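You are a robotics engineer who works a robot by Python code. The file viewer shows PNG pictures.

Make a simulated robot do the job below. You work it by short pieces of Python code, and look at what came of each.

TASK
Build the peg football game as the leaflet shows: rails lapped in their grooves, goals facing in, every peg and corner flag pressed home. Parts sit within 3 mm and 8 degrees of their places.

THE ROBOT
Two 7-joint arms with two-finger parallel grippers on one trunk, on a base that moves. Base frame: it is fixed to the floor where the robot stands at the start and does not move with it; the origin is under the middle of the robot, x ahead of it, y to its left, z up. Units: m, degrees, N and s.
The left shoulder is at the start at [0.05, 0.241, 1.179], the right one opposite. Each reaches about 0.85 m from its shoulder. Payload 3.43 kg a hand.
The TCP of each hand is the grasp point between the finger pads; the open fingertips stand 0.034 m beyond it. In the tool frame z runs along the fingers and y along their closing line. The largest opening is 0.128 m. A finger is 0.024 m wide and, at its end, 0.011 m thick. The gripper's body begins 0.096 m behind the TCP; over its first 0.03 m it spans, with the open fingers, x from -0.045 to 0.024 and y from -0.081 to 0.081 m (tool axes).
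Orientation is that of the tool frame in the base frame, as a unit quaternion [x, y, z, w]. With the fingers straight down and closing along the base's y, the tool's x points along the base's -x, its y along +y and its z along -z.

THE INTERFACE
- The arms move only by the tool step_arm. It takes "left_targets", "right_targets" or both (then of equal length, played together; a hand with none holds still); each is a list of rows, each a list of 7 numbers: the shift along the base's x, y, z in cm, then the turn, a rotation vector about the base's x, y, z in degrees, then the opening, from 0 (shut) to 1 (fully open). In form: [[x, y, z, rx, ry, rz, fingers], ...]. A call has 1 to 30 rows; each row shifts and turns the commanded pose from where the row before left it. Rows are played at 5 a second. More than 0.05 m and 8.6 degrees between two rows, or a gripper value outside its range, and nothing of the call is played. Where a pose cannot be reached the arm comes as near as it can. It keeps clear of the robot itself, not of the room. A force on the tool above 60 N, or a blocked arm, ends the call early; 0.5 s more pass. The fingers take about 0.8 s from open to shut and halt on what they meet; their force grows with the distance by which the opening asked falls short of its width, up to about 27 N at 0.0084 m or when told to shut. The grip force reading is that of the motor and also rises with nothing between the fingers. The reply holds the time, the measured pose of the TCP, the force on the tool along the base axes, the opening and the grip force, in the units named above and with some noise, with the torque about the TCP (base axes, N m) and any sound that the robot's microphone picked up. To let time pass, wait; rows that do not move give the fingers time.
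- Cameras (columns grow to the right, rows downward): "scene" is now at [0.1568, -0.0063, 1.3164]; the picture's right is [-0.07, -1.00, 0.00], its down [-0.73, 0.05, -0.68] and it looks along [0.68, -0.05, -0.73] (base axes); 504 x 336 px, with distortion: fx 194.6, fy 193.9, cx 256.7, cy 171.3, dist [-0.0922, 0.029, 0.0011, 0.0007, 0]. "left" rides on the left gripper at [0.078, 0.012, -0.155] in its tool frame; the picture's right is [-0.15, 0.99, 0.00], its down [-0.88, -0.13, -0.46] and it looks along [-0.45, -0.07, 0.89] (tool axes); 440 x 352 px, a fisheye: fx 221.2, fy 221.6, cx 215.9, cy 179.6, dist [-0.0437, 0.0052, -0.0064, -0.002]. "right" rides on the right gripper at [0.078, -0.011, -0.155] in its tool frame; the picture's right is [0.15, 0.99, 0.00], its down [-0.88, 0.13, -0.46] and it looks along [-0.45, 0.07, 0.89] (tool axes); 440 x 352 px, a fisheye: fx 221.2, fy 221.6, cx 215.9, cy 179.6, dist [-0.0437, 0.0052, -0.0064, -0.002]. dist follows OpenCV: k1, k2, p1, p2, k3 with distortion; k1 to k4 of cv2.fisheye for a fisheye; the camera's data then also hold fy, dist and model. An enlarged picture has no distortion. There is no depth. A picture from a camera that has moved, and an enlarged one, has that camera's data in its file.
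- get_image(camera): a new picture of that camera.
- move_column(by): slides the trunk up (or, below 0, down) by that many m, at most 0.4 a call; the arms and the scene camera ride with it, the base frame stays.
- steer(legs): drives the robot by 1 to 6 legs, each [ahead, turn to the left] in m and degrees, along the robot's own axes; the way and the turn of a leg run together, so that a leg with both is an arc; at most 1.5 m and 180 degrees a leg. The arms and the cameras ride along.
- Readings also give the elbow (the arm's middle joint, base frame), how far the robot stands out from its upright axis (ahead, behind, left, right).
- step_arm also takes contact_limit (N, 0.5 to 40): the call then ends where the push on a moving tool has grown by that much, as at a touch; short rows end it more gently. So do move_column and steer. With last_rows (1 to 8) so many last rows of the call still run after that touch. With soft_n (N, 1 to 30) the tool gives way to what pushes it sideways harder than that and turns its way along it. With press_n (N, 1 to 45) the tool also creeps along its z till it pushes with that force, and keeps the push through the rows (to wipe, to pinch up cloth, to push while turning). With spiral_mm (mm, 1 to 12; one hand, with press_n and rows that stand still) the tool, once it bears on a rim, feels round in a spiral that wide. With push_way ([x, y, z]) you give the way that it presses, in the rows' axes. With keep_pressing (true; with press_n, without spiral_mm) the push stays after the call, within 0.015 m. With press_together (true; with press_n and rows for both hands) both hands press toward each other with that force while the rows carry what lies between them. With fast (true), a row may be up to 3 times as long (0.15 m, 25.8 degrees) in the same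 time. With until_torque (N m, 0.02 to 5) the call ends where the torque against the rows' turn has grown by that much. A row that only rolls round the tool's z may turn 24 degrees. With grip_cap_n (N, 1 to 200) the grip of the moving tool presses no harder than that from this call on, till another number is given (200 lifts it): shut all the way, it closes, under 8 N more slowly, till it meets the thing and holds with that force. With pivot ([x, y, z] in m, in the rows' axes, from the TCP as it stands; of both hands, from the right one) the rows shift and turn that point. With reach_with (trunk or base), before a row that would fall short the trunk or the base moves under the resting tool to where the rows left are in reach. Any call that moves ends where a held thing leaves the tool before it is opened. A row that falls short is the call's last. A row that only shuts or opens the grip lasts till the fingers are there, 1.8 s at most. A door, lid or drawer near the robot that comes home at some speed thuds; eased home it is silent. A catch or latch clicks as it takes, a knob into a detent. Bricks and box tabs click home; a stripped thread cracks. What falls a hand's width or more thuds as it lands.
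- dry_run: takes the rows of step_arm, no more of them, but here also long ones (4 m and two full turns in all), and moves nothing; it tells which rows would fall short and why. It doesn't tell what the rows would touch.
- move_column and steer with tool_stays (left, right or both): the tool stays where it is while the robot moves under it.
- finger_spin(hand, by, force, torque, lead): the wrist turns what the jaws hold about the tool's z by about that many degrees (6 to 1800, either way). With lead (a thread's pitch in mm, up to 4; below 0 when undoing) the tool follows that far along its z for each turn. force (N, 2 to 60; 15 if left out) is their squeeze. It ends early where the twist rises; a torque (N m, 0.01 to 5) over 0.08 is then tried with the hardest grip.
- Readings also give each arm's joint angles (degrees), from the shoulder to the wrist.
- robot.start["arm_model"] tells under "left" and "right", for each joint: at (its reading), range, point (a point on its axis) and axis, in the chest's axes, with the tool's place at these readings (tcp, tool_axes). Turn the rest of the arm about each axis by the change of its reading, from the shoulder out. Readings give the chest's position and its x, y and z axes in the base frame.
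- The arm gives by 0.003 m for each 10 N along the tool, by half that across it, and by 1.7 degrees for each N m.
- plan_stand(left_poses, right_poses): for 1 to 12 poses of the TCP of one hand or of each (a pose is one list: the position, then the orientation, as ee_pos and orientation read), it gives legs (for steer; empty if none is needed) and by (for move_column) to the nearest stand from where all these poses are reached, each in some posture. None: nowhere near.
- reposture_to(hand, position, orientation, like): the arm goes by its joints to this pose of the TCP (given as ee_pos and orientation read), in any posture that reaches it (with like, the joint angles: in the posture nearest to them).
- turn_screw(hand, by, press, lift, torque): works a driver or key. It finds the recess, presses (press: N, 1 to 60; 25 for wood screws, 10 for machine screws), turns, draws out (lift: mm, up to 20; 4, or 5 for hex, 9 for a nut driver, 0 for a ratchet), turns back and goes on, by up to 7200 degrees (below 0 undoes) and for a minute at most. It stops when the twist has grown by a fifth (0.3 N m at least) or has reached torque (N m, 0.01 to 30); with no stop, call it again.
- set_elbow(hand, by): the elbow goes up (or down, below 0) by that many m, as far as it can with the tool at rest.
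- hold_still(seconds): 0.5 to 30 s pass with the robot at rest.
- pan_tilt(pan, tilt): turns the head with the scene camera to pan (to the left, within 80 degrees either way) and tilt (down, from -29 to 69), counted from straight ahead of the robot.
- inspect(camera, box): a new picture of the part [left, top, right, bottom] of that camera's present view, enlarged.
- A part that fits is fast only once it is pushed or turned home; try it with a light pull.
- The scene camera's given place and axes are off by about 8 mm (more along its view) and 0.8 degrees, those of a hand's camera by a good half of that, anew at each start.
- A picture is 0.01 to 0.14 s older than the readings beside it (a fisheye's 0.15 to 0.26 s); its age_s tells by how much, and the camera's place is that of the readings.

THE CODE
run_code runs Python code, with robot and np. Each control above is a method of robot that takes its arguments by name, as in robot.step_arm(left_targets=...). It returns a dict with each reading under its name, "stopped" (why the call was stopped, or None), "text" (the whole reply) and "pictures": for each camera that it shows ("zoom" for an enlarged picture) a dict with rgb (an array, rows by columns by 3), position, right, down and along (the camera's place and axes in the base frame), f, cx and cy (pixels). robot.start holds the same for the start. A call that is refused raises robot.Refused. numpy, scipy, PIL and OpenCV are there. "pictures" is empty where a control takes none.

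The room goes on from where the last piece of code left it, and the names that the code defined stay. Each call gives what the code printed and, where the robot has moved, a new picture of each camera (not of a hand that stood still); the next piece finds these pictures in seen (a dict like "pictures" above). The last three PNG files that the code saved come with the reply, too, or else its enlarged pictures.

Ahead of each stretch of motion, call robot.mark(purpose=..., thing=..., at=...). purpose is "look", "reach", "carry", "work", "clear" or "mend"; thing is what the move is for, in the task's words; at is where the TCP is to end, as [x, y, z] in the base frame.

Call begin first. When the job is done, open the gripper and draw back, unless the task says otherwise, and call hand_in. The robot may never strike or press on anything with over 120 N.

Request:
begin()

```text
The code runs in /workdir/runs/start0.
time_s: 0.0
left_ee_pos: [0.372, -0.0262, 1.1664]
left_orientation: [0.0, 1.0, 0.0, 0.0]
left_wrist_force: [-0.7, -0.7, 0.2]
left_wrist_torque: [0.02, 0.01, -0.01]
left_opening: 0.1281
left_finger_force: 0.0
left_joint angles: [118.5, 7.5, -82.2, 85.9, -62.0, 102.4, -96.5]
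left_elbow: [0.3199, 0.2624, 1.3282]
right_ee_pos: [0.3761, -0.3427, 1.0649]
right_orientation: [0.0, 1.0, 0.0, 0.0]
right_wrist_force: [-0.2, -0.8, -0.1]
right_wrist_torque: [-0.03, 0.0, -0.02]
right_opening: 0.1278
right_finger_force: 0.0
right_joint angles: [-17.0, 123.5, 23.5, 115.0, -59.5, 79.7, -145.9]
right_elbow: [0.119, -0.4942, 1.3431]
trunk travel left (down, up): [-0.35, 0.051]
robot x, y, heading: [-0.0021, 0.0039, 0.0]
stands out: [0.422, 0.28, 0.319, 0.57]
chest position: [0.0006, -0.0004, 1.1781]
chest axes: [[1.0, 0.0, 0.0], [0.0, 1.0, 0.0], [0.0, 0.0, 1.0]]
head pan, tilt: [-4.2, 46.8]
at 0 s; pictures: scene, right, left
```

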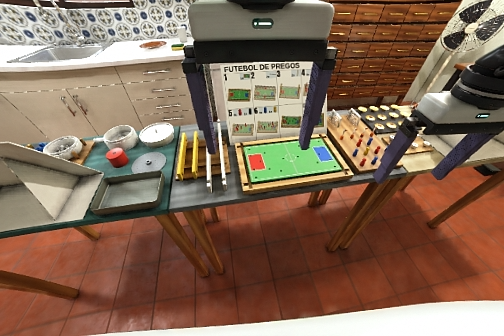

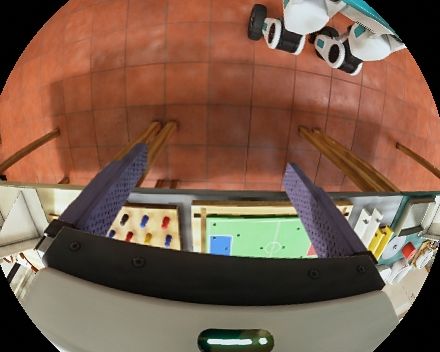

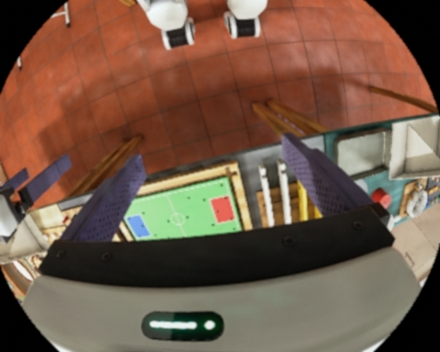

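```python
from PIL import Image
import cv2
print(robot.start.keys())
print({k:v for k,v in robot.start['pictures']['scene'].items() if k!='rgb'})
def save(p,name): Image.fromarray(p['rgb']).save(name)
r=robot.inspect(camera='scene',box=[210,55,330,145]); z=r['pictures']['zoom']; print(z['rgb'].shape, {k:v for k,v in z.items() if k!='rgb'}); save(z,'a.png')
r=robot.inspect(camera='scene',box=[165,115,285,205]); save(r['pictures']['zoom'],'b.png')
r=robot.inspect(camera='scene',box=[310,95,440,190]); save(r['pictures']['zoom'],'c.png')
print(r['text'])
```

```text
dict_keys(['stopped', 'text', 'time_s', 'left_ee_pos', 'left_orientation', 'left_wrist_force', 'left_wrist_torque', 'left_opening', 'left_finger_force', 'left_joint angles', 'left_elbow', 'right_ee_pos', 'right_orientation', 'right_wrist_force', 'right_wrist_torque', 'right_opening', 'right_finger_force', 'right_joint angles', 'right_elbow', 'trunk travel left (down, up)', 'robot x, y, heading', 'stands out', 'chest position', 'chest axes', 'head pan, tilt', 'pictures', 'arm_model'])
{'position': array([ 0.1568, -0.0063,  1.3164]), 'right': array([-0.0724, -0.9974,  0.    ]), 'down': array([-0.7267,  0.0528, -0.6849]), 'along': array([ 0.6831, -0.0496, -0.7286]), 'f': 194.6, 'cx': 256.7, 'cy': 171.3, 'fy': 193.9, 'dist': array([-0.0922,  0.029 ,  0.0011,  0.0007,  0.    ]), 'model': 'radial', 'age_s': 0.039}
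(332, 504, 3) {'position': array([ 0.1568, -0.0063,  1.3164]), 'right': array([-0.0724, -0.9974,  0.    ]), 'down': array([-0.7267,  0.0528, -0.6849]), 'along': array([ 0.6831, -0.0496, -0.7286]), 'f': 675.5, 'cx': 203.5, 'cy': 423.5, 'age_s': 0.039}
3.25 times; it has an f, cx and cy of its own
at 0 s; pictures: a.png, b.png, c.png
```

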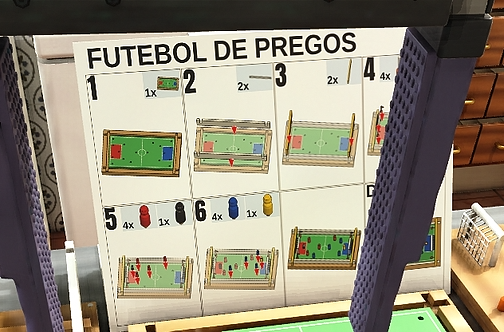

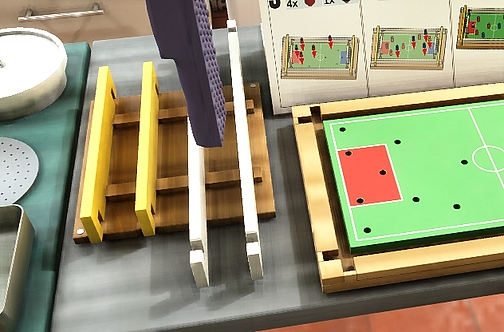

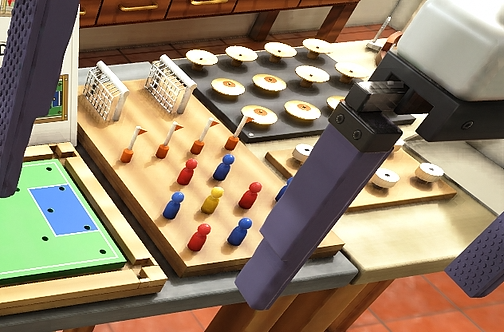

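```python
def zoom(cam,box,name=None,up=1):
    r=robot.inspect(camera=cam,box=box); z=r['pictures']['zoom']
    if name:
        im=Image.fromarray(z['rgb'])
        if up!=1: im=im.resize((int(im.width*up),int(im.height*up)),Image.LANCZOS)
        im.save(name)
    return z
z=zoom('scene',[220,62,290,106],'a.png',2);print(z['rgb'].shape,z['f'])
z=zoom('scene',[220,98,290,142],'b.png',2)
z=zoom('scene',[265,62,345,140],'c.png',2);print(z['rgb'].shape,z['f'])
print(robot.start['arm_model'])
```

```text
(332, 504, 3) 1357.2
(332, 504, 3) 774.7
{'left': {'at': [118.47, 7.53, -82.2, 85.91, -62.0, 102.36, -96.51], 'range': [[-66.0, 170.0], [-23.0, 147.0], [-147.0, 147.0], [2.0, 144.0], [-164.0, 164.0], [-115.0, 115.0], [-172.0, 172.0]], 'point': [[0.05, 0.1768, 0.0], [0.05, 0.2412, 0.0], [0.131, 0.2533, 0.044], [0.3211, 0.2622, 0.1501], [0.3492, 0.173, 0.1799], [0.3719, -0.0249, 0.2237], [0.3719, -0.025, 0.1687]], 'axis': [[0.0, -1.0, 0.0], [-0.4767, 0.0, 0.879], [-0.8715, -0.1311, -0.4726], [0.488, -0.1346, -0.8624], [-0.1115, 0.9703, -0.2146], [0.9935, 0.1142, -0.0001], [0.0, 0.0006, 1.0]], 'slides': [False, False, False, False, False, False, False], 'tcp': [0.3719, -0.0251, -0.0123], 'tool_axes': [[-1.0, -0.0008, 0.0], [-0.0008, 1.0, -0.0006], [0.0, -0.0006, -1.0]]}, 'right': {'at': [-17.01, 123.54, 23.51, 114.99, -59.47, 79.74, -145.85], 'range': [[-66.0, 170.0], [-23.0, 147.0], [-147.0, 147.0], [2.0, 144.0], [-164.0, 164.0], [-115.0, 115.0], [-172.0, 172.0]], 'point': [[0.05, -0.1767, 0.0], [0.05, -0.2411, 0.0], [0.065, -0.3187, 0.0491], [0.1196, -0.4951, 0.1648], [0.2089, -0.4554, 0.1577], [0.3751, -0.3428, 0.1214], [0.3751, -0.3428, 0.0664]], 'axis': [[0.0, -1.0, 0.0], [-0.9563, 0.0, 0.2925], [0.1616, -0.8335, 0.5284], [-0.158, 0.5066, 0.8476], [0.8147, 0.5519, -0.1781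], [-0.5609, 0.8279, -0.0001], [0.0002, 0.0, -1.0]], 'slides': [False, False, False, False, False, False, False], 'tcp': [0.3752, -0.3428, -0.1146], 'tool_axes': [[-1.0, 0.0005, -0.0002], [0.0005, 1.0, 0.0], [0.0002, 0.0, -1.0]]}}
at 0 s; pictures: a.png, b.png, c.png
```

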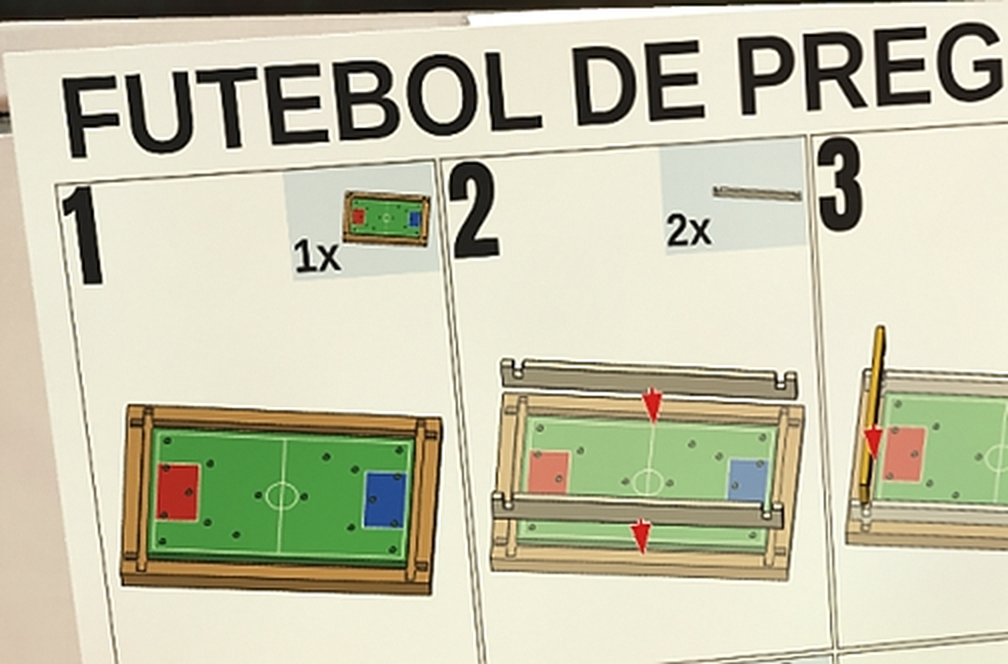

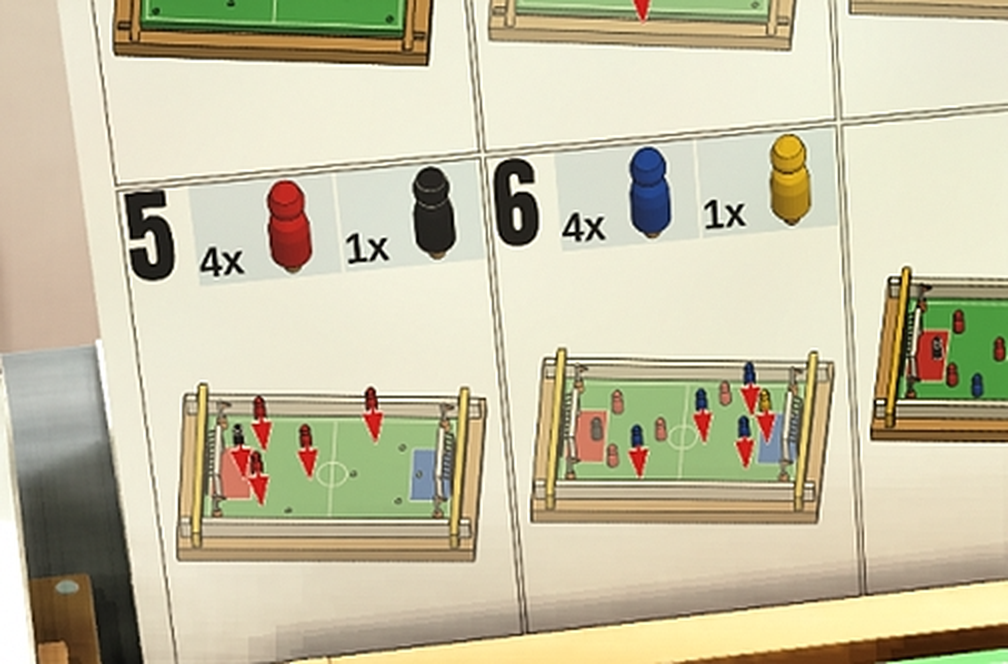

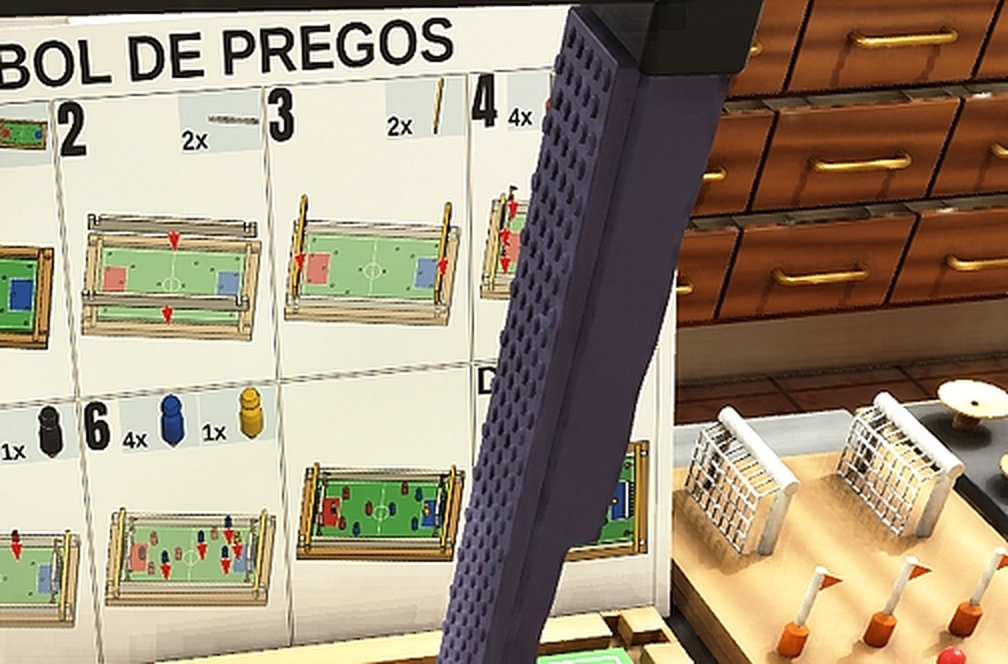

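```python
from scipy.spatial.transform import Rotation as Rot
from scipy.optimize import least_squares
np.set_printoptions(precision=4,suppress=True,linewidth=160)
def Rcam(p): return np.stack([p['right'],p['down'],p['along']],1)
def ray(p,uv):
    uv=np.atleast_2d(np.array(uv,float))
    if 'dist' in p and p.get('dist') is not None:
        K=np.array([[p['f'],0,p['cx']],[0,p.get('fy',p['f']),p['cy']],[0,0,1]])
        if p['model']=='radial': n=cv2.undistortPoints(uv[:,None],K,np.array(p['dist']))[:,0]
        else: n=cv2.fisheye.undistortPoints(uv[:,None],K,np.array(p['dist']))[:,0]
    else: n=(uv-[p['cx'],p['cy']])/p['f']
    d=np.c_[n,np.ones(len(n))]@Rcam(p).T
    return d/np.linalg.norm(d,axis=1,keepdims=True)
def proj(p,X):
    X=np.atleast_2d(np.array(X,float)); c=(X-p['position'])@Rcam(p)
    if 'dist' in p and p.get('dist') is not None:
        K=np.array([[p['f'],0,p['cx']],[0,p.get('fy',p['f']),p['cy']],[0,0,1]])
        if p['model']=='radial': return cv2.projectPoints(c,np.zeros(3),np.zeros(3),K,np.array(p['dist']))[0][:,0]
        return cv2.fisheye.projectPoints(c[:,None],np.zeros(3),np.zeros(3),K,np.array(p['dist']))[0][:,0]
    return c[:,:2]/c[:,2:]*p['f']+[p['cx'],p['cy']]
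def onz(p,uv,z):
    d=ray(p,uv); t=(z-p['position'][2])/d[:,2]; return p['position']+d*t[:,None]
def tri(obs):
    A=np.zeros((3,3));b=np.zeros(3)
    for p,uv in obs:
        d=ray(p,uv)[0];M=np.eye(3)-np.outer(d,d);A+=M;b+=M@p['position']
    X=np.linalg.solve(A,b)
    return X,[np.linalg.norm(np.cross(X-p['position'],ray(p,uv)[0])) for p,uv in obs]
S0=zoom('scene',[235,130,350,195],'a.png',2)
L0=zoom('left',[115,155,265,255],'b.png',2)
R0=zoom('right',[190,190,350,270],'c.png',2)
for z in (S0,L0,R0): print(z['rgb'].shape,{k:v for k,v in z.items() if k!='rgb'})
```

```text
(332, 504, 3) {'position': array([ 0.1568, -0.0063,  1.3164]), 'right': array([-0.0724, -0.9974,  0.    ]), 'down': array([-0.7267,  0.0528, -0.6849]), 'along': array([ 0.6831, -0.0496, -0.7286]), 'f': 835.1, 'cx': 93.8, 'cy': 205.2, 'age_s': 0.039}
(440, 440, 3) {'position': array([ 0.2947, -0.0147,  1.3222]), 'right': array([ 0.1461,  0.9892, -0.0007]), 'down': array([ 0.8816, -0.13  ,  0.4537]), 'along': array([ 0.4488, -0.0669, -0.8912]), 'f': 579.9, 'cx': 302.4, 'cy': 142.1, 'age_s': 0.224}
(440, 440, 3) {'position': array([ 0.2978, -0.3554,  1.2184]), 'right': array([-0.1466,  0.9892,  0.0005]), 'down': array([0.8801, 0.1303, 0.4566]), 'along': array([ 0.4515,  0.0674, -0.8898]), 'f': 490.5, 'cx': 61.6, 'cy': 81.0, 'age_s': 0.227}
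at 0 s; pictures: a.png, b.png, c.png
```

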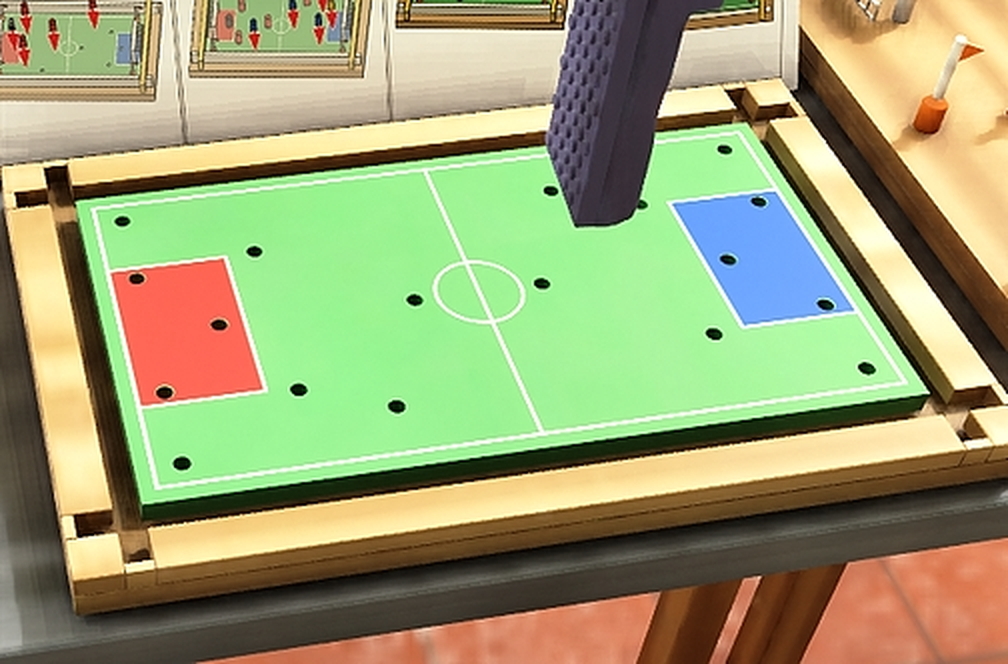

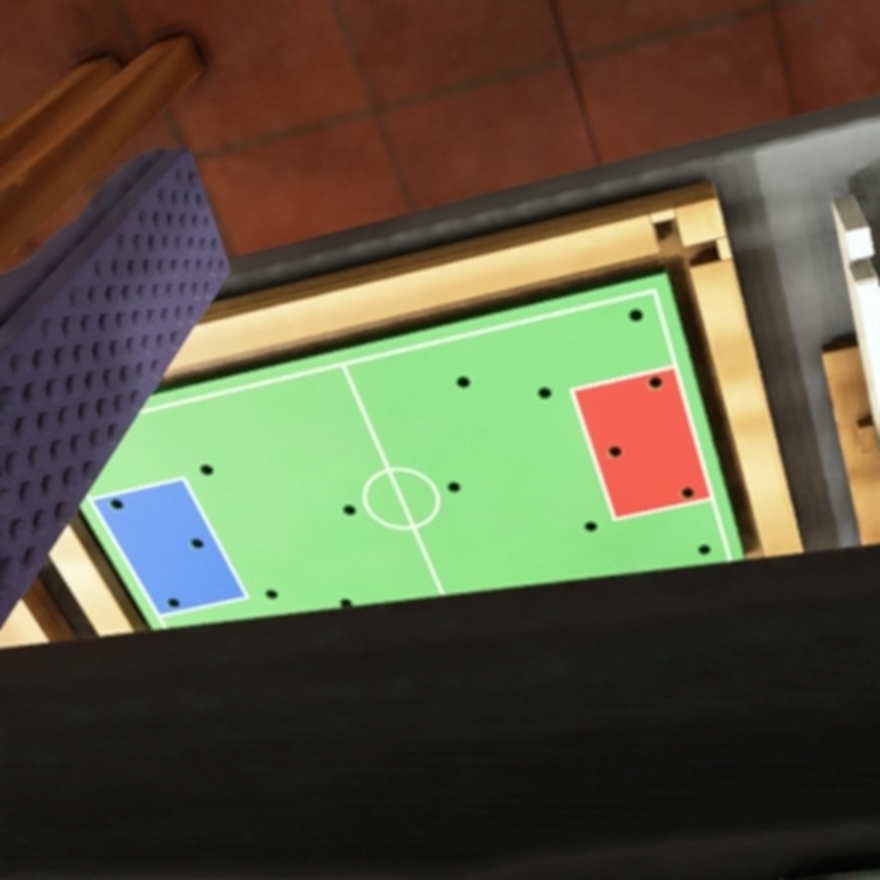

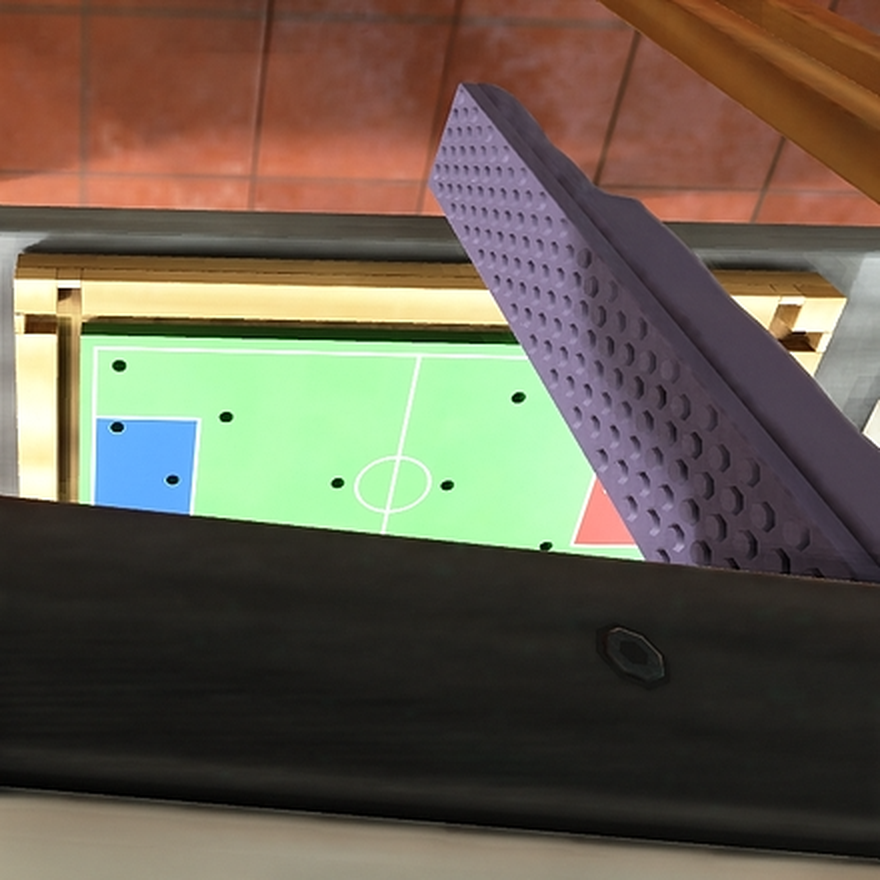

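```python
def blob(p,uv,r=5):
    g=p['rgb'].astype(float).max(2); u,v=int(round(uv[0])),int(round(uv[1]))
    for _ in range(2):
        w=g[max(v-r,0):v+r+1,max(u-r,0):u+r+1]; bg=np.percentile(w,75); mn=w.min()
        m=np.clip((bg*0.8+mn*0.2-w)/(0.6*(bg-mn)),0,1)
        yy,xx=np.mgrid[max(v-r,0):v+r+1,max(u-r,0):u+r+1][:,:w.shape[0],:w.shape[1]]
        c=np.array([(m*xx).sum(),(m*yy).sum()])/m.sum(); u,v=int(round(c[0])),int(round(c[1]))
    return c
h2=lambda uv,up=2:(np.array(uv,float)+0.5)/up-0.5
sS=dict(cFL=(122,221),gLf=(137,278),gLn=(164,392),cNL=(182,463),kL=(219,324),r1=(254,251),r2=(298,389),b1=(396,406),r3=(414,299),b2=(541,283),b4=(713,333),kR=(728,259),gRf=(759,202),gRn=(825,304),cFR=(724,149),cNR=(866,368))
sL=dict(cFL=(704,549),gLf=(687,492),gLn=(655,382),cNL=(636,315),kL=(615,451),r1=(590,526),r2=(544,392),b1=(463,382),r3=(454,487),b2=(349,510),b4=(206,469),kR=(197,543),gRf=(173,602),gRn=(117,504),b3=(271,594))
sR=dict(b1=(518,397),r3=(447,485),b2=(337,483),b4=(226,417),kR=(172,479),gRn=(117,427),cNR=(119,366))
O={}
for p,s in ((S0,sS),(L0,sL),(R0,sR)):
    for k,uv in s.items(): O.setdefault(k,[]).append((p,blob(p,h2(uv))))
for k,o in O.items():
    if len(o)>1: 
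        X,e=tri(o); print(k,len(o),X,np.array(e)*1000, tri(o[1:])[0] if len(o)==3 else '')
```

```text
cFL 2 [ 0.6528 -0.019   0.8965] [2.3844 2.3844] 
gLf 2 [ 0.618  -0.0229  0.898 ] [2.4294 2.4294] 
gLn 2 [ 0.5564 -0.0296  0.9001] [2.6126 2.6126] 
cNL 2 [ 0.5222 -0.0333  0.9016] [2.649 2.649] 
kL 2 [ 0.5899 -0.0516  0.8992] [2.8188 2.8188] 
r1 2 [ 0.6302 -0.0685  0.898 ] [2.9278 2.9278] 
r2 2 [ 0.5542 -0.0765  0.9008] [3.1611 3.1611] 
b1 3 [ 0.5788 -0.1214  0.8543] [7.8954 7.1361 2.3355] [ 0.5748 -0.1248  0.8549]
r3 3 [ 0.6385 -0.1383  0.8536] [7.4166 6.904  2.1642] [ 0.6339 -0.1417  0.8551]
b2 3 [ 0.6453 -0.1929  0.8531] [8.0976 7.3766 2.3403] [ 0.6396 -0.1964  0.8558]
b4 3 [ 0.6114 -0.2562  0.8528] [9.2687 8.2204 2.7768] [ 0.605  -0.2597  0.8567]
kR 3 [ 0.6553 -0.275   0.8526] [9.0545 8.0788 2.7773] [ 0.6481 -0.2781  0.8572]
gRf 2 [ 0.6373 -0.2646  0.9069] [4.6162 4.6162] 
gRn 3 [ 0.6253 -0.3071  0.8527] [9.7887 8.5099 3.0059] [ 0.6179 -0.31    0.8577]
cNR 2 [ 0.6046 -0.312   0.8384] [3.0505 3.0505]
at 0 s; pictures: none, as the robot has not moved
```

```python
Sa=zoom('scene',[168,120,238,200],'a.png',2)
La=zoom('left',[245,150,325,230],'b.png',2)
Ra=zoom('right',[95,190,195,260],'c.png',2)
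for z in (Sa,La,Ra): print(z['rgb'].shape,{k:v for k,v in z.items() if k in('f','cx','cy')})
```

```text
(332, 504, 3) {'f': 784.9, 'cx': 473.3, 'cy': 213.3}
(440, 440, 3) {'f': 1036.4, 'cx': -137.8, 'cy': 163.6}
(440, 440, 3) {'f': 780.7, 'cx': 513.8, 'cy': 30.7}
at 0 s; pictures: a.png, b.png, c.png
```

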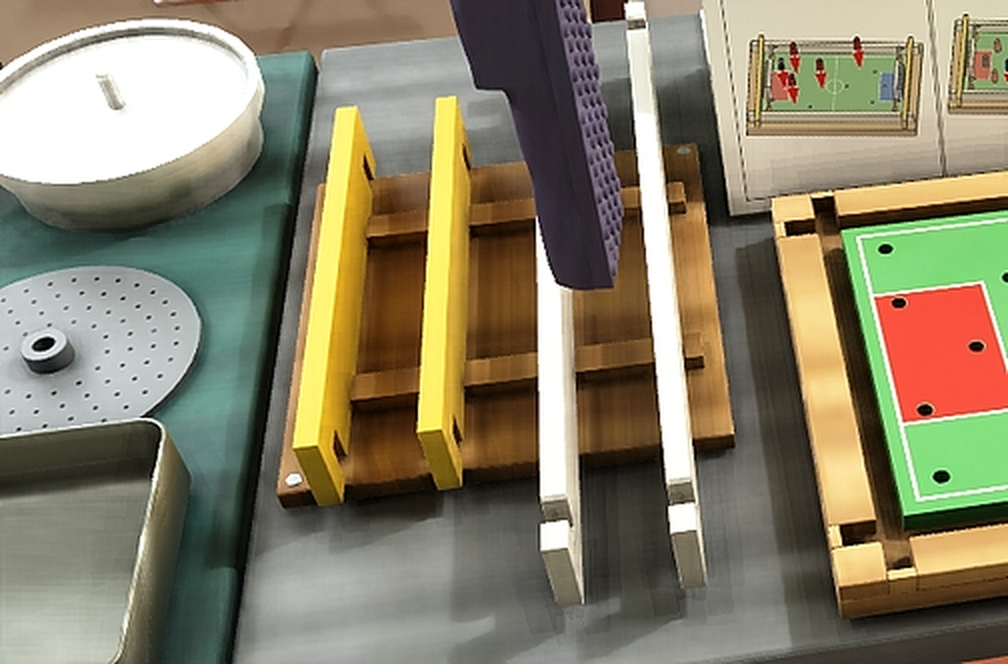

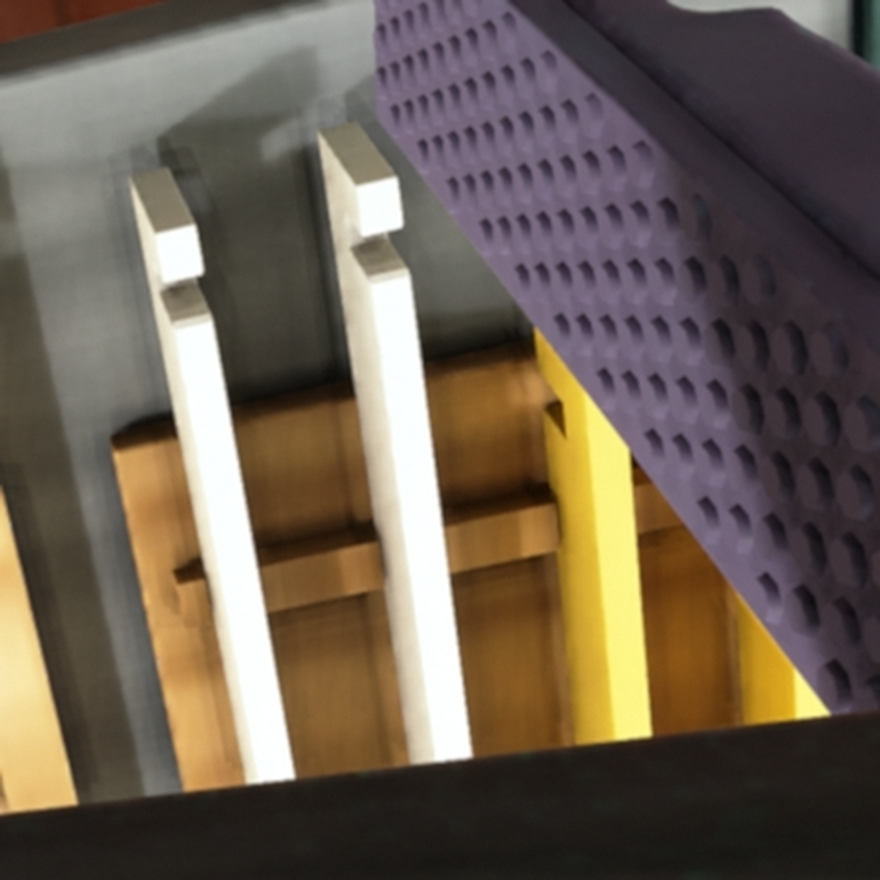

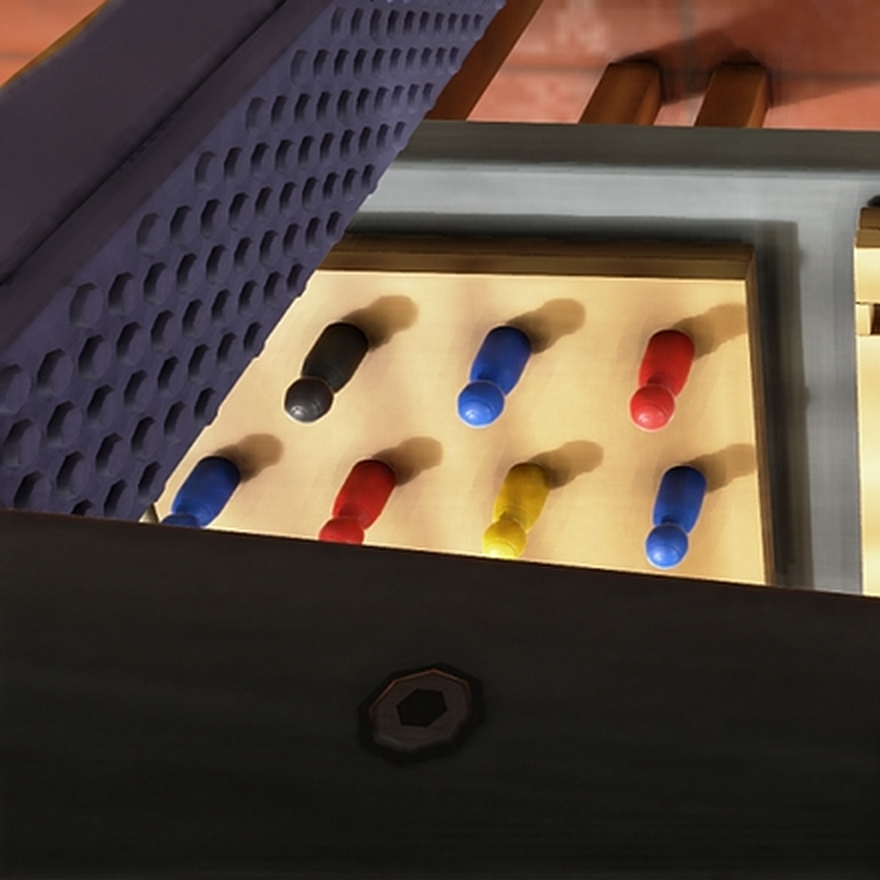

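```python
Sb=zoom('scene',[322,100,392,150],'a.png',2)
Sc=zoom('scene',[335,130,405,180],'b.png',2)
P0=robot.start['pictures']
Image.fromarray(P0['scene']['rgb']).resize((1512,1008),Image.LANCZOS).save('c.png')
for z in (Sb,Sc): print(z['rgb'].shape,{k:v for k,v in z.items() if k in('f','cx','cy')})
```

```text
(332, 504, 3) {'f': 1199.6, 'cx': -389.7, 'cy': 464.8}
(332, 504, 3) {'f': 1224.2, 'cx': -488.0, 'cy': 275.0}
at 0 s; pictures: a.png, b.png, c.png
```

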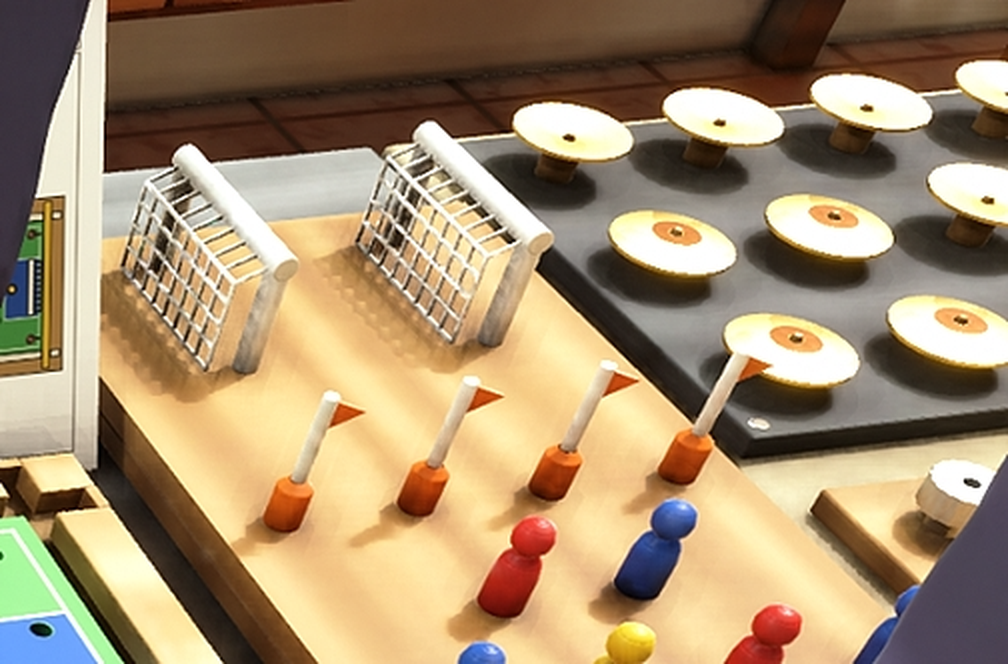

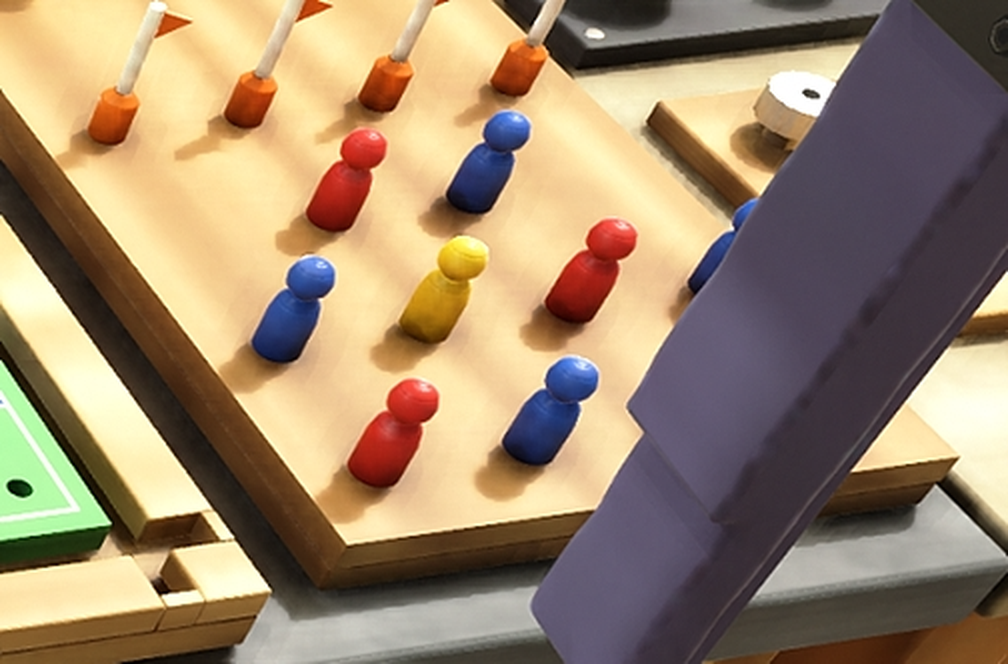

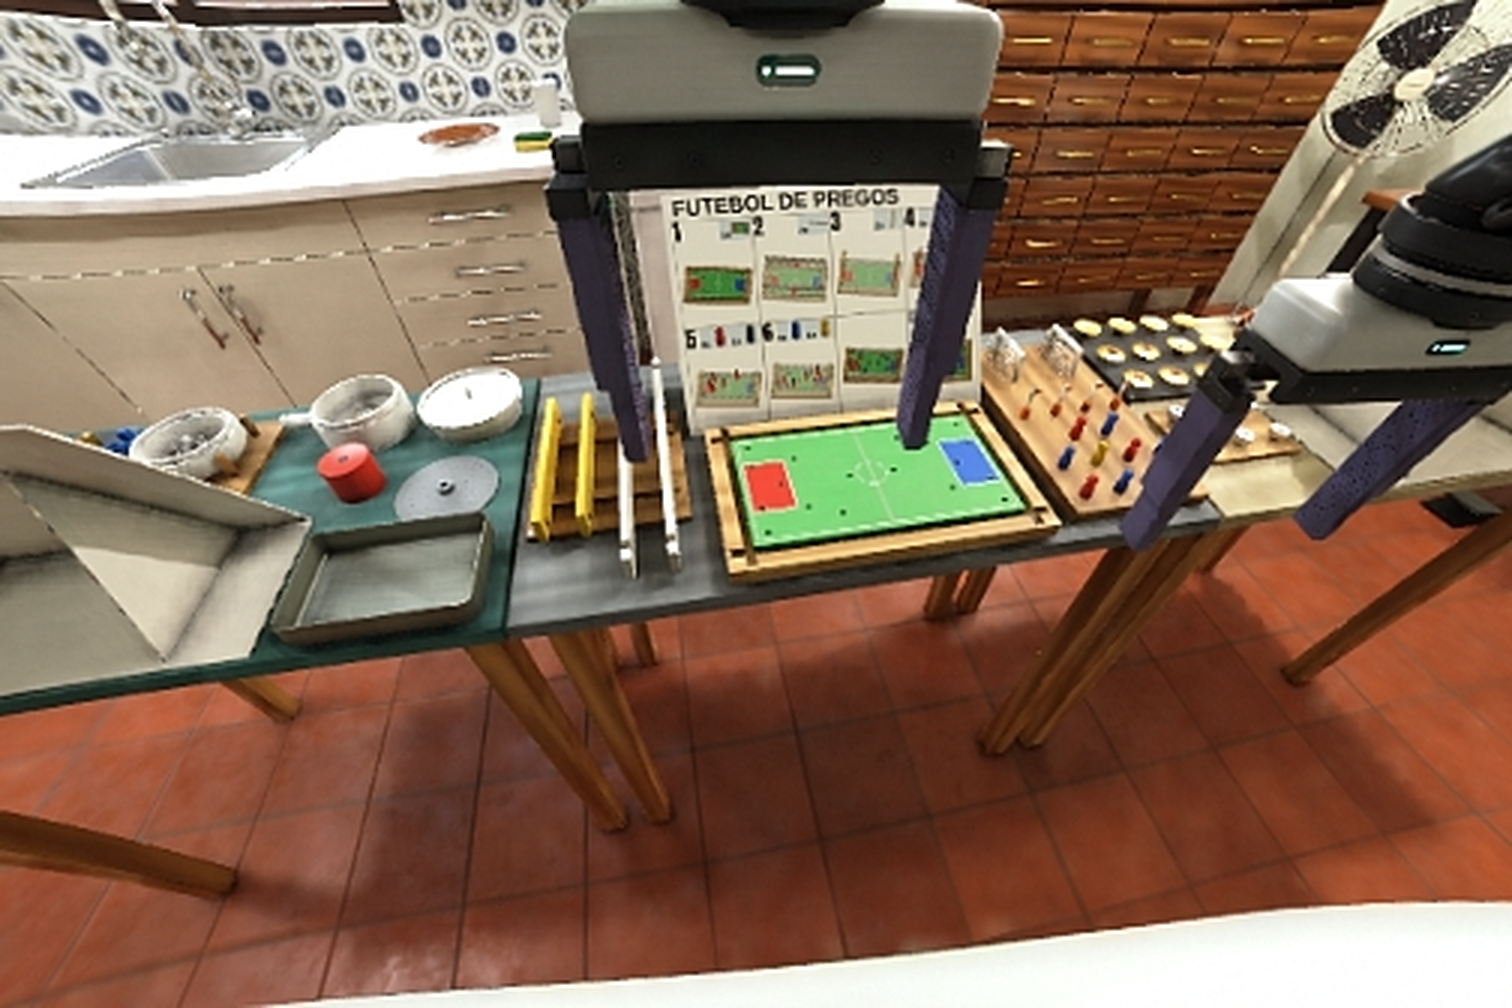

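```python
# bundle adjustment frame: pictures PIC[id]=(cam,p,poseid); observations OBS=[(id,name,uv,sigma_px)]
PIC={};OBS=[]
MOUNT={'scene':np.zeros(6),'left':np.zeros(6),'right':np.zeros(6)}
PRI={'scene':np.array([6,6,10,.6,.6,.6]),'left':np.array([3.5,3.5,5,.35,.35,.35]),'right':np.array([3.5,3.5,5,.35,.35,.35])}
def corr(p,cam,m=None,extra=None):
    m=MOUNT[cam] if m is None else m
    if extra is not None: m=m+extra
    R=Rcam(p); u,_,vt=np.linalg.svd(R); R=u@vt
    R2=R@Rot.from_rotvec(np.radians(m[3:])).as_matrix()
    q=dict(p); q['position']=p['position']+R@m[:3]/1000; q['right'],q['down'],q['along']=R2.T
    return q
HOLES=['cFL','gLf','gLn','cNL','kL','r1','r2','r3','r4','b1','b2','b3','b4','kR','gRf','gRn','cFR','cNR']
LM={}
def addpic(i,cam,p,pose=None): PIC[i]=(cam,p,pose or i)
def addobs(i,name,uv,s=0.4):
    global OBS
    OBS=[o for o in OBS if not(o[0]==i and o[1]==name)]+[(i,name,np.array(uv,float),s)]
EXTRA={}
POSE_S=np.array([.3,.3,.3,.04,.04,.04])
def BA(verbose=True,more=None):
    global LM,ZB
    names=sorted({o[1] for o in OBS}); 
    cnt={n:len({PIC[o[0]][2] for o in OBS if o[1]==n}) for n in names}
    names=[n for n in names if cnt[n]>1 or n in HOLES]
    obs=[o for o in OBS if o[1] in names]
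    poses=sorted({PIC[o[0]][2] for o in obs}); cams=['scene','left','right']
    for n in names:
        if n not in LM:
            oo=[(corr(PIC[o[0]][1],PIC[o[0]][0]),o[2]) for o in obs if o[1]==n]
            LM[n]=onz(*oo[0],0.857)[0] if n in HOLES else tri(oo)[0]
    x0=np.r_[np.concatenate([MOUNT[c] for c in cams]),np.concatenate([EXTRA.get(k,np.zeros(6)) for k in poses]),np.concatenate([LM[n]*1000 for n in names])]
    byp={}
    for o in obs: byp.setdefault(o[0],[]).append(o)
    def unpack(x):
        M={c:x[6*i:6*i+6] for i,c in enumerate(cams)}; E={k:x[18+6*i:24+6*i] for i,k in enumerate(poses)}
        b=18+6*len(poses); L={n:x[b+3*i:b+3*i+3]/1000 for i,n in enumerate(names)}; return M,E,L
    def f(x,det=False):
        M,E,L=unpack(x); r=[];D={}
        for i,oo in byp.items():
            cam,p,k=PIC[i]; q=corr(p,cam,M[cam],E[k])
            e=proj(q,[L[o[1]] for o in oo])-np.array([o[2] for o in oo]); D[i]=(oo,e)
            r.append((e/np.array([o[3] for o in oo])[:,None]).ravel())
        if det: return D
        r+= [M[c]/PRI[c] for c in cams]+[E[k]/POSE_S for k in poses]
        zs=np.array([L[n][2] for n in names if n in HOLES]); r.append((zs-zs.mean())*1000/0.05)
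        if more: r.append(np.array(more(M,L)))
        return np.concatenate(r)
    s=least_squares(f,x0,loss='soft_l1',f_scale=2.5,x_scale='jac')
    M,E,L=unpack(s.x); MOUNT.update(M);EXTRA.update(E);LM.update(L)
    ZB=np.mean([L[n][2] for n in names if n in HOLES])
    cov=np.linalg.inv(s.jac.T@s.jac); sd=np.sqrt(np.diag(cov)); 
    global LSD
    Ms,Es,LSD=unpack(sd)
    if verbose:
        for c in cams: print(c,M[c].round(2),'+-',Ms[c].round(2))
        for i,(oo,e) in f(s.x,True).items():
            n=np.linalg.norm(e,axis=1); print(i,len(oo),'rms %.2f'%np.sqrt((n**2).mean()),'worst',oo[n.argmax()][1],'%.2f'%n.max(),E[PIC[i][2]].round(2))
        print('ZB',ZB,'sd',LSD['r3']*1000)
for i,cam,p,s in (('S0','scene',S0,sS),('L0','left',L0,sL),('R0','right',R0,sR)):
    addpic(i,cam,p)
    for k,uv in s.items(): addobs(i,k,blob(p,h2(uv)),0.3)
BA()
for k in HOLES:
    if k in LM: print(k,LM[k])
d=LM['cNR']-LM['cNL']; print(np.degrees(np.arctan2(d[0],-d[1])),np.linalg.norm(d),np.linalg.norm(LM['cFL']-LM['cNL']))
```

```text
scene [  3.81   2.09 -19.47  -0.38   0.18  -0.29] +- [3.35 3.28 4.54 0.23 0.27 0.21]
left [ 0.6   2.6   4.09 -0.28  0.01 -0.05] +- [3.07 2.83 3.89 0.28 0.27 0.23]
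right [ 1.17 -1.13 -0.44  0.04  0.11  0.09] +- [3.48 2.86 3.8  0.26 0.3  0.22]
S0 16 rms 0.05 worst b2 0.07 [ 0.01  0.01 -0.01 -0.    0.   -0.  ]
L0 15 rms 0.04 worst gLf 0.07 [ 0.    0.02  0.01 -0.    0.   -0.  ]
R0 7 rms 0.06 worst b2 0.09 [ 0.01 -0.01 -0.    0.    0.    0.  ]
ZB 0.8563247276266144 sd [6.9028 3.0685 7.4246]
cFL [ 0.6924 -0.0222  0.8563]
gLf [ 0.6556 -0.0266  0.8563]
gLn [ 0.5894 -0.0342  0.8563]
cNL [ 0.5525 -0.0385  0.8563]
kL [ 0.6258 -0.0586  0.8563]
r1 [ 0.6693 -0.0772  0.8563]
r2 [ 0.5876 -0.0866  0.8563]
r3 [ 0.6353 -0.1403  0.8563]
b1 [ 0.5762 -0.1235  0.8563]
b2 [ 0.6417 -0.1948  0.8563]
b3 [ 0.6893 -0.2484  0.8563]
b4 [ 0.6076 -0.258   0.8563]
kR [ 0.6512 -0.2766  0.8563]
gRf [ 0.6876 -0.3011  0.8563]
gRn [ 0.6214 -0.3087  0.8563]
cFR [ 0.7244 -0.2967  0.8563]
cNR [ 0.5845 -0.313   0.8563]
6.658101159655073 0.27640975149110186 0.14090191568340585
at 0 s; pictures: none, as the robot has not moved
```

```python
addpic('Sa','scene',Sa,'S0');addpic('La','left',La,'L0');addpic('Ra','right',Ra,'R0');addpic('Sb','scene',Sb,'S0');addpic('Sc','scene',Sc,'S0')
def C(i): 
    cam,p,k=PIC[i]; return corr(p,cam,None,EXTRA.get(k))
def T(*a,up=2):
    X,e=tri([(C(i),h2(uv,up)) for i,uv in a]); return X,(np.array(e)*1000).round(1)
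TH=np.radians(6.66); CB=np.array([0.6385,-0.1675])
def tob(X):
    X=np.atleast_2d(X); d=X[:,:2]-CB; return np.c_[d@[np.cos(TH),np.sin(TH)],d@[-np.sin(TH),np.cos(TH)],X[:,2]].squeeze()
def frb(u,v,z): return np.array([CB[0]+u*np.cos(TH)-v*np.sin(TH),CB[1]+u*np.sin(TH)+v*np.cos(TH),z])
for k in HOLES:
    if k in LM: print(k,tob(LM[k]))
for n,a,b in (('W1tr',(697,531),(157,232)),('W1tl',(670,533),(196,224)),('W1br',(706,585),(131,178)),('W2tr',(569,548),(358,185)),('W2tl',(540,550),(398,176)),('W2br',(584,602),(318,132)),('rackNR',(735,434),(112,447))):
    X,e=T(('Sa',a),('La',b)); print(n,X,tob(X),e)
for n,a,b in (('red',(413,401),(653,406)),('blue',(573,378),(481,404)),('blue2',(311,277),(667,546)),('rackNL',(345,547),(745,280))):
    X,e=T(('Sc',a),('Ra',b)); print(n,X,tob(X),e)
s0=corr(P0['scene'],'scene')
for n,uv in (('legL',(662,815)),('legL2',(612,825)),('legR',(992,750)),('legR2',(1030,742))): X=onz(s0,h2(uv,3),0)[0]; print(n,X,tob(X))
for n,uv in (('edgeL',(508,628)),('edgeR',(1220,518))): X=onz(s0,h2(uv,3),0.83)[0]; print(n,X,tob(X))
l0=corr(P0['left'],'left');r0=corr(P0['right'],'right')
print('wheels',onz(l0,[(178,48),(243,38)],0.08),onz(r0,[(285,52),(345,70),(252,38)],0.08))
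```

```text
cFL [0.0704 0.1381 0.8563]
gLf [0.0334 0.138  0.8563]
gLn [-0.0333  0.1381  0.8563]
cNL [-0.0705  0.1381  0.8563]
kL [0.     0.1097 0.8563]
r1 [0.0411 0.0861 0.8563]
r2 [-0.0411  0.0862  0.8563]
r3 [-0.      0.0274  0.8563]
b1 [-0.0568  0.0509  0.8563]
b2 [-0.     -0.0275  0.8563]
b3 [ 0.0411 -0.0863  0.8563]
b4 [-0.0412 -0.0863  0.8563]
kR [-0.     -0.1099  0.8563]
gRf [ 0.0333 -0.1384  0.8563]
gRn [-0.0334 -0.1383  0.8563]
cFR [ 0.0703 -0.1383  0.8563]
cNR [-0.0705 -0.1383  0.8563]
W1tr [0.5148 0.0554 0.8757] [-0.097   0.2357  0.8757] [0.5 0.5]
W1tl [0.5137 0.0648 0.8766] [-0.097   0.2452  0.8766] [0.2 0.2]
W1br [0.5157 0.0554 0.8415] [-0.0961  0.2357  0.8415] [0.3 0.3]
W2tr [0.5089 0.1017 0.8771] [-0.0975  0.2824  0.8771] [0.7 0.7]
W2tl [0.5075 0.1112 0.8783] [-0.0978  0.292   0.8783] [0. 0.]
W2br [0.5091 0.1013 0.8436] [-0.0974  0.282   0.8436] [0.3 0.3]
rackNR [0.5902 0.0454 0.8463] [-0.0233  0.217   0.8463] [0.3 0.3]
red [ 0.5873 -0.4144  0.8799] [-0.0795 -0.2393  0.8799] [0.1 0.1]
blue [ 0.5923 -0.4606  0.881 ] [-0.0799 -0.2858  0.881 ] [0.2 0.2]
blue2 [ 0.6377 -0.4084  0.8803] [-0.0287 -0.2392  0.8803] [0.2 0.2]
rackNL [ 0.5614 -0.3952  0.8524] [-0.103  -0.2173  0.8524] [0.5 0.5]
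legL [0.5119 0.1909 0.    ] [-0.0842  0.3706  0.    ]
legL2 [0.497  0.2963 0.    ] [-0.0868  0.4771  0.    ]
legR [ 0.5978 -0.5596  0.    ] [-0.0859 -0.3847  0.    ]
legR2 [ 0.608  -0.6556  0.    ] [-0.0869 -0.4813  0.    ]
edgeL [0.4659 0.2299 0.83  ] [-0.1253  0.4147  0.83  ]
edgeR [ 0.5628 -0.5929  0.83  ] [-0.1245 -0.4138  0.83  ]
wheels [[ 0.1032 -0.1961  0.08  ]
 [ 0.0987  0.1621  0.08  ]] [[ 0.0934 -0.0218  0.08  ]
 [ 0.074   0.3593  0.08  ]
 [ 0.0601 -0.2032  0.08  ]]
at 0 s; pictures: none, as the robot has not moved
```

```python
Image.fromarray(P0['right']['rgb']).resize((1320,1056),Image.LANCZOS).save('a.png')
Image.fromarray(P0['left']['rgb']).resize((1320,1056),Image.LANCZOS).save('b.png')
def Rdown(yaw): return Rot.from_euler('z',yaw,degrees=True)*Rot.from_quat([0,1,0,0])
def pose(u,v,z,yaw): return list(frb(u,v,z))+list(Rdown(np.degrees(TH)+yaw).as_quat())
lp=[pose(0.07,0.24,0.89,0),pose(0.07,0.385,0.89,0),pose(0.07,0.385,0.98,0),pose(0.09,0,0.89,-90),pose(-0.09,0,0.89,-90),pose(0,0.158,0.89,0),pose(0,-0.158,0.89,0),pose(0,-0.158,0.97,0)]
rp=[pose(0.18,-0.26,0.91,0),pose(0.18,-0.36,0.98,0),pose(0.07,0.138,0.9,0),pose(0.07,0.138,0.98,0),pose(-0.08,-0.24,0.89,0),pose(-0.03,-0.38,0.89,0),pose(-0.07,0.138,0.9,0)]
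r=robot.plan_stand(left_poses=lp,right_poses=rp); print(r['text'])
```

```text
legs: None
by: None
at 0 s; pictures: scene, a.png, b.png
```

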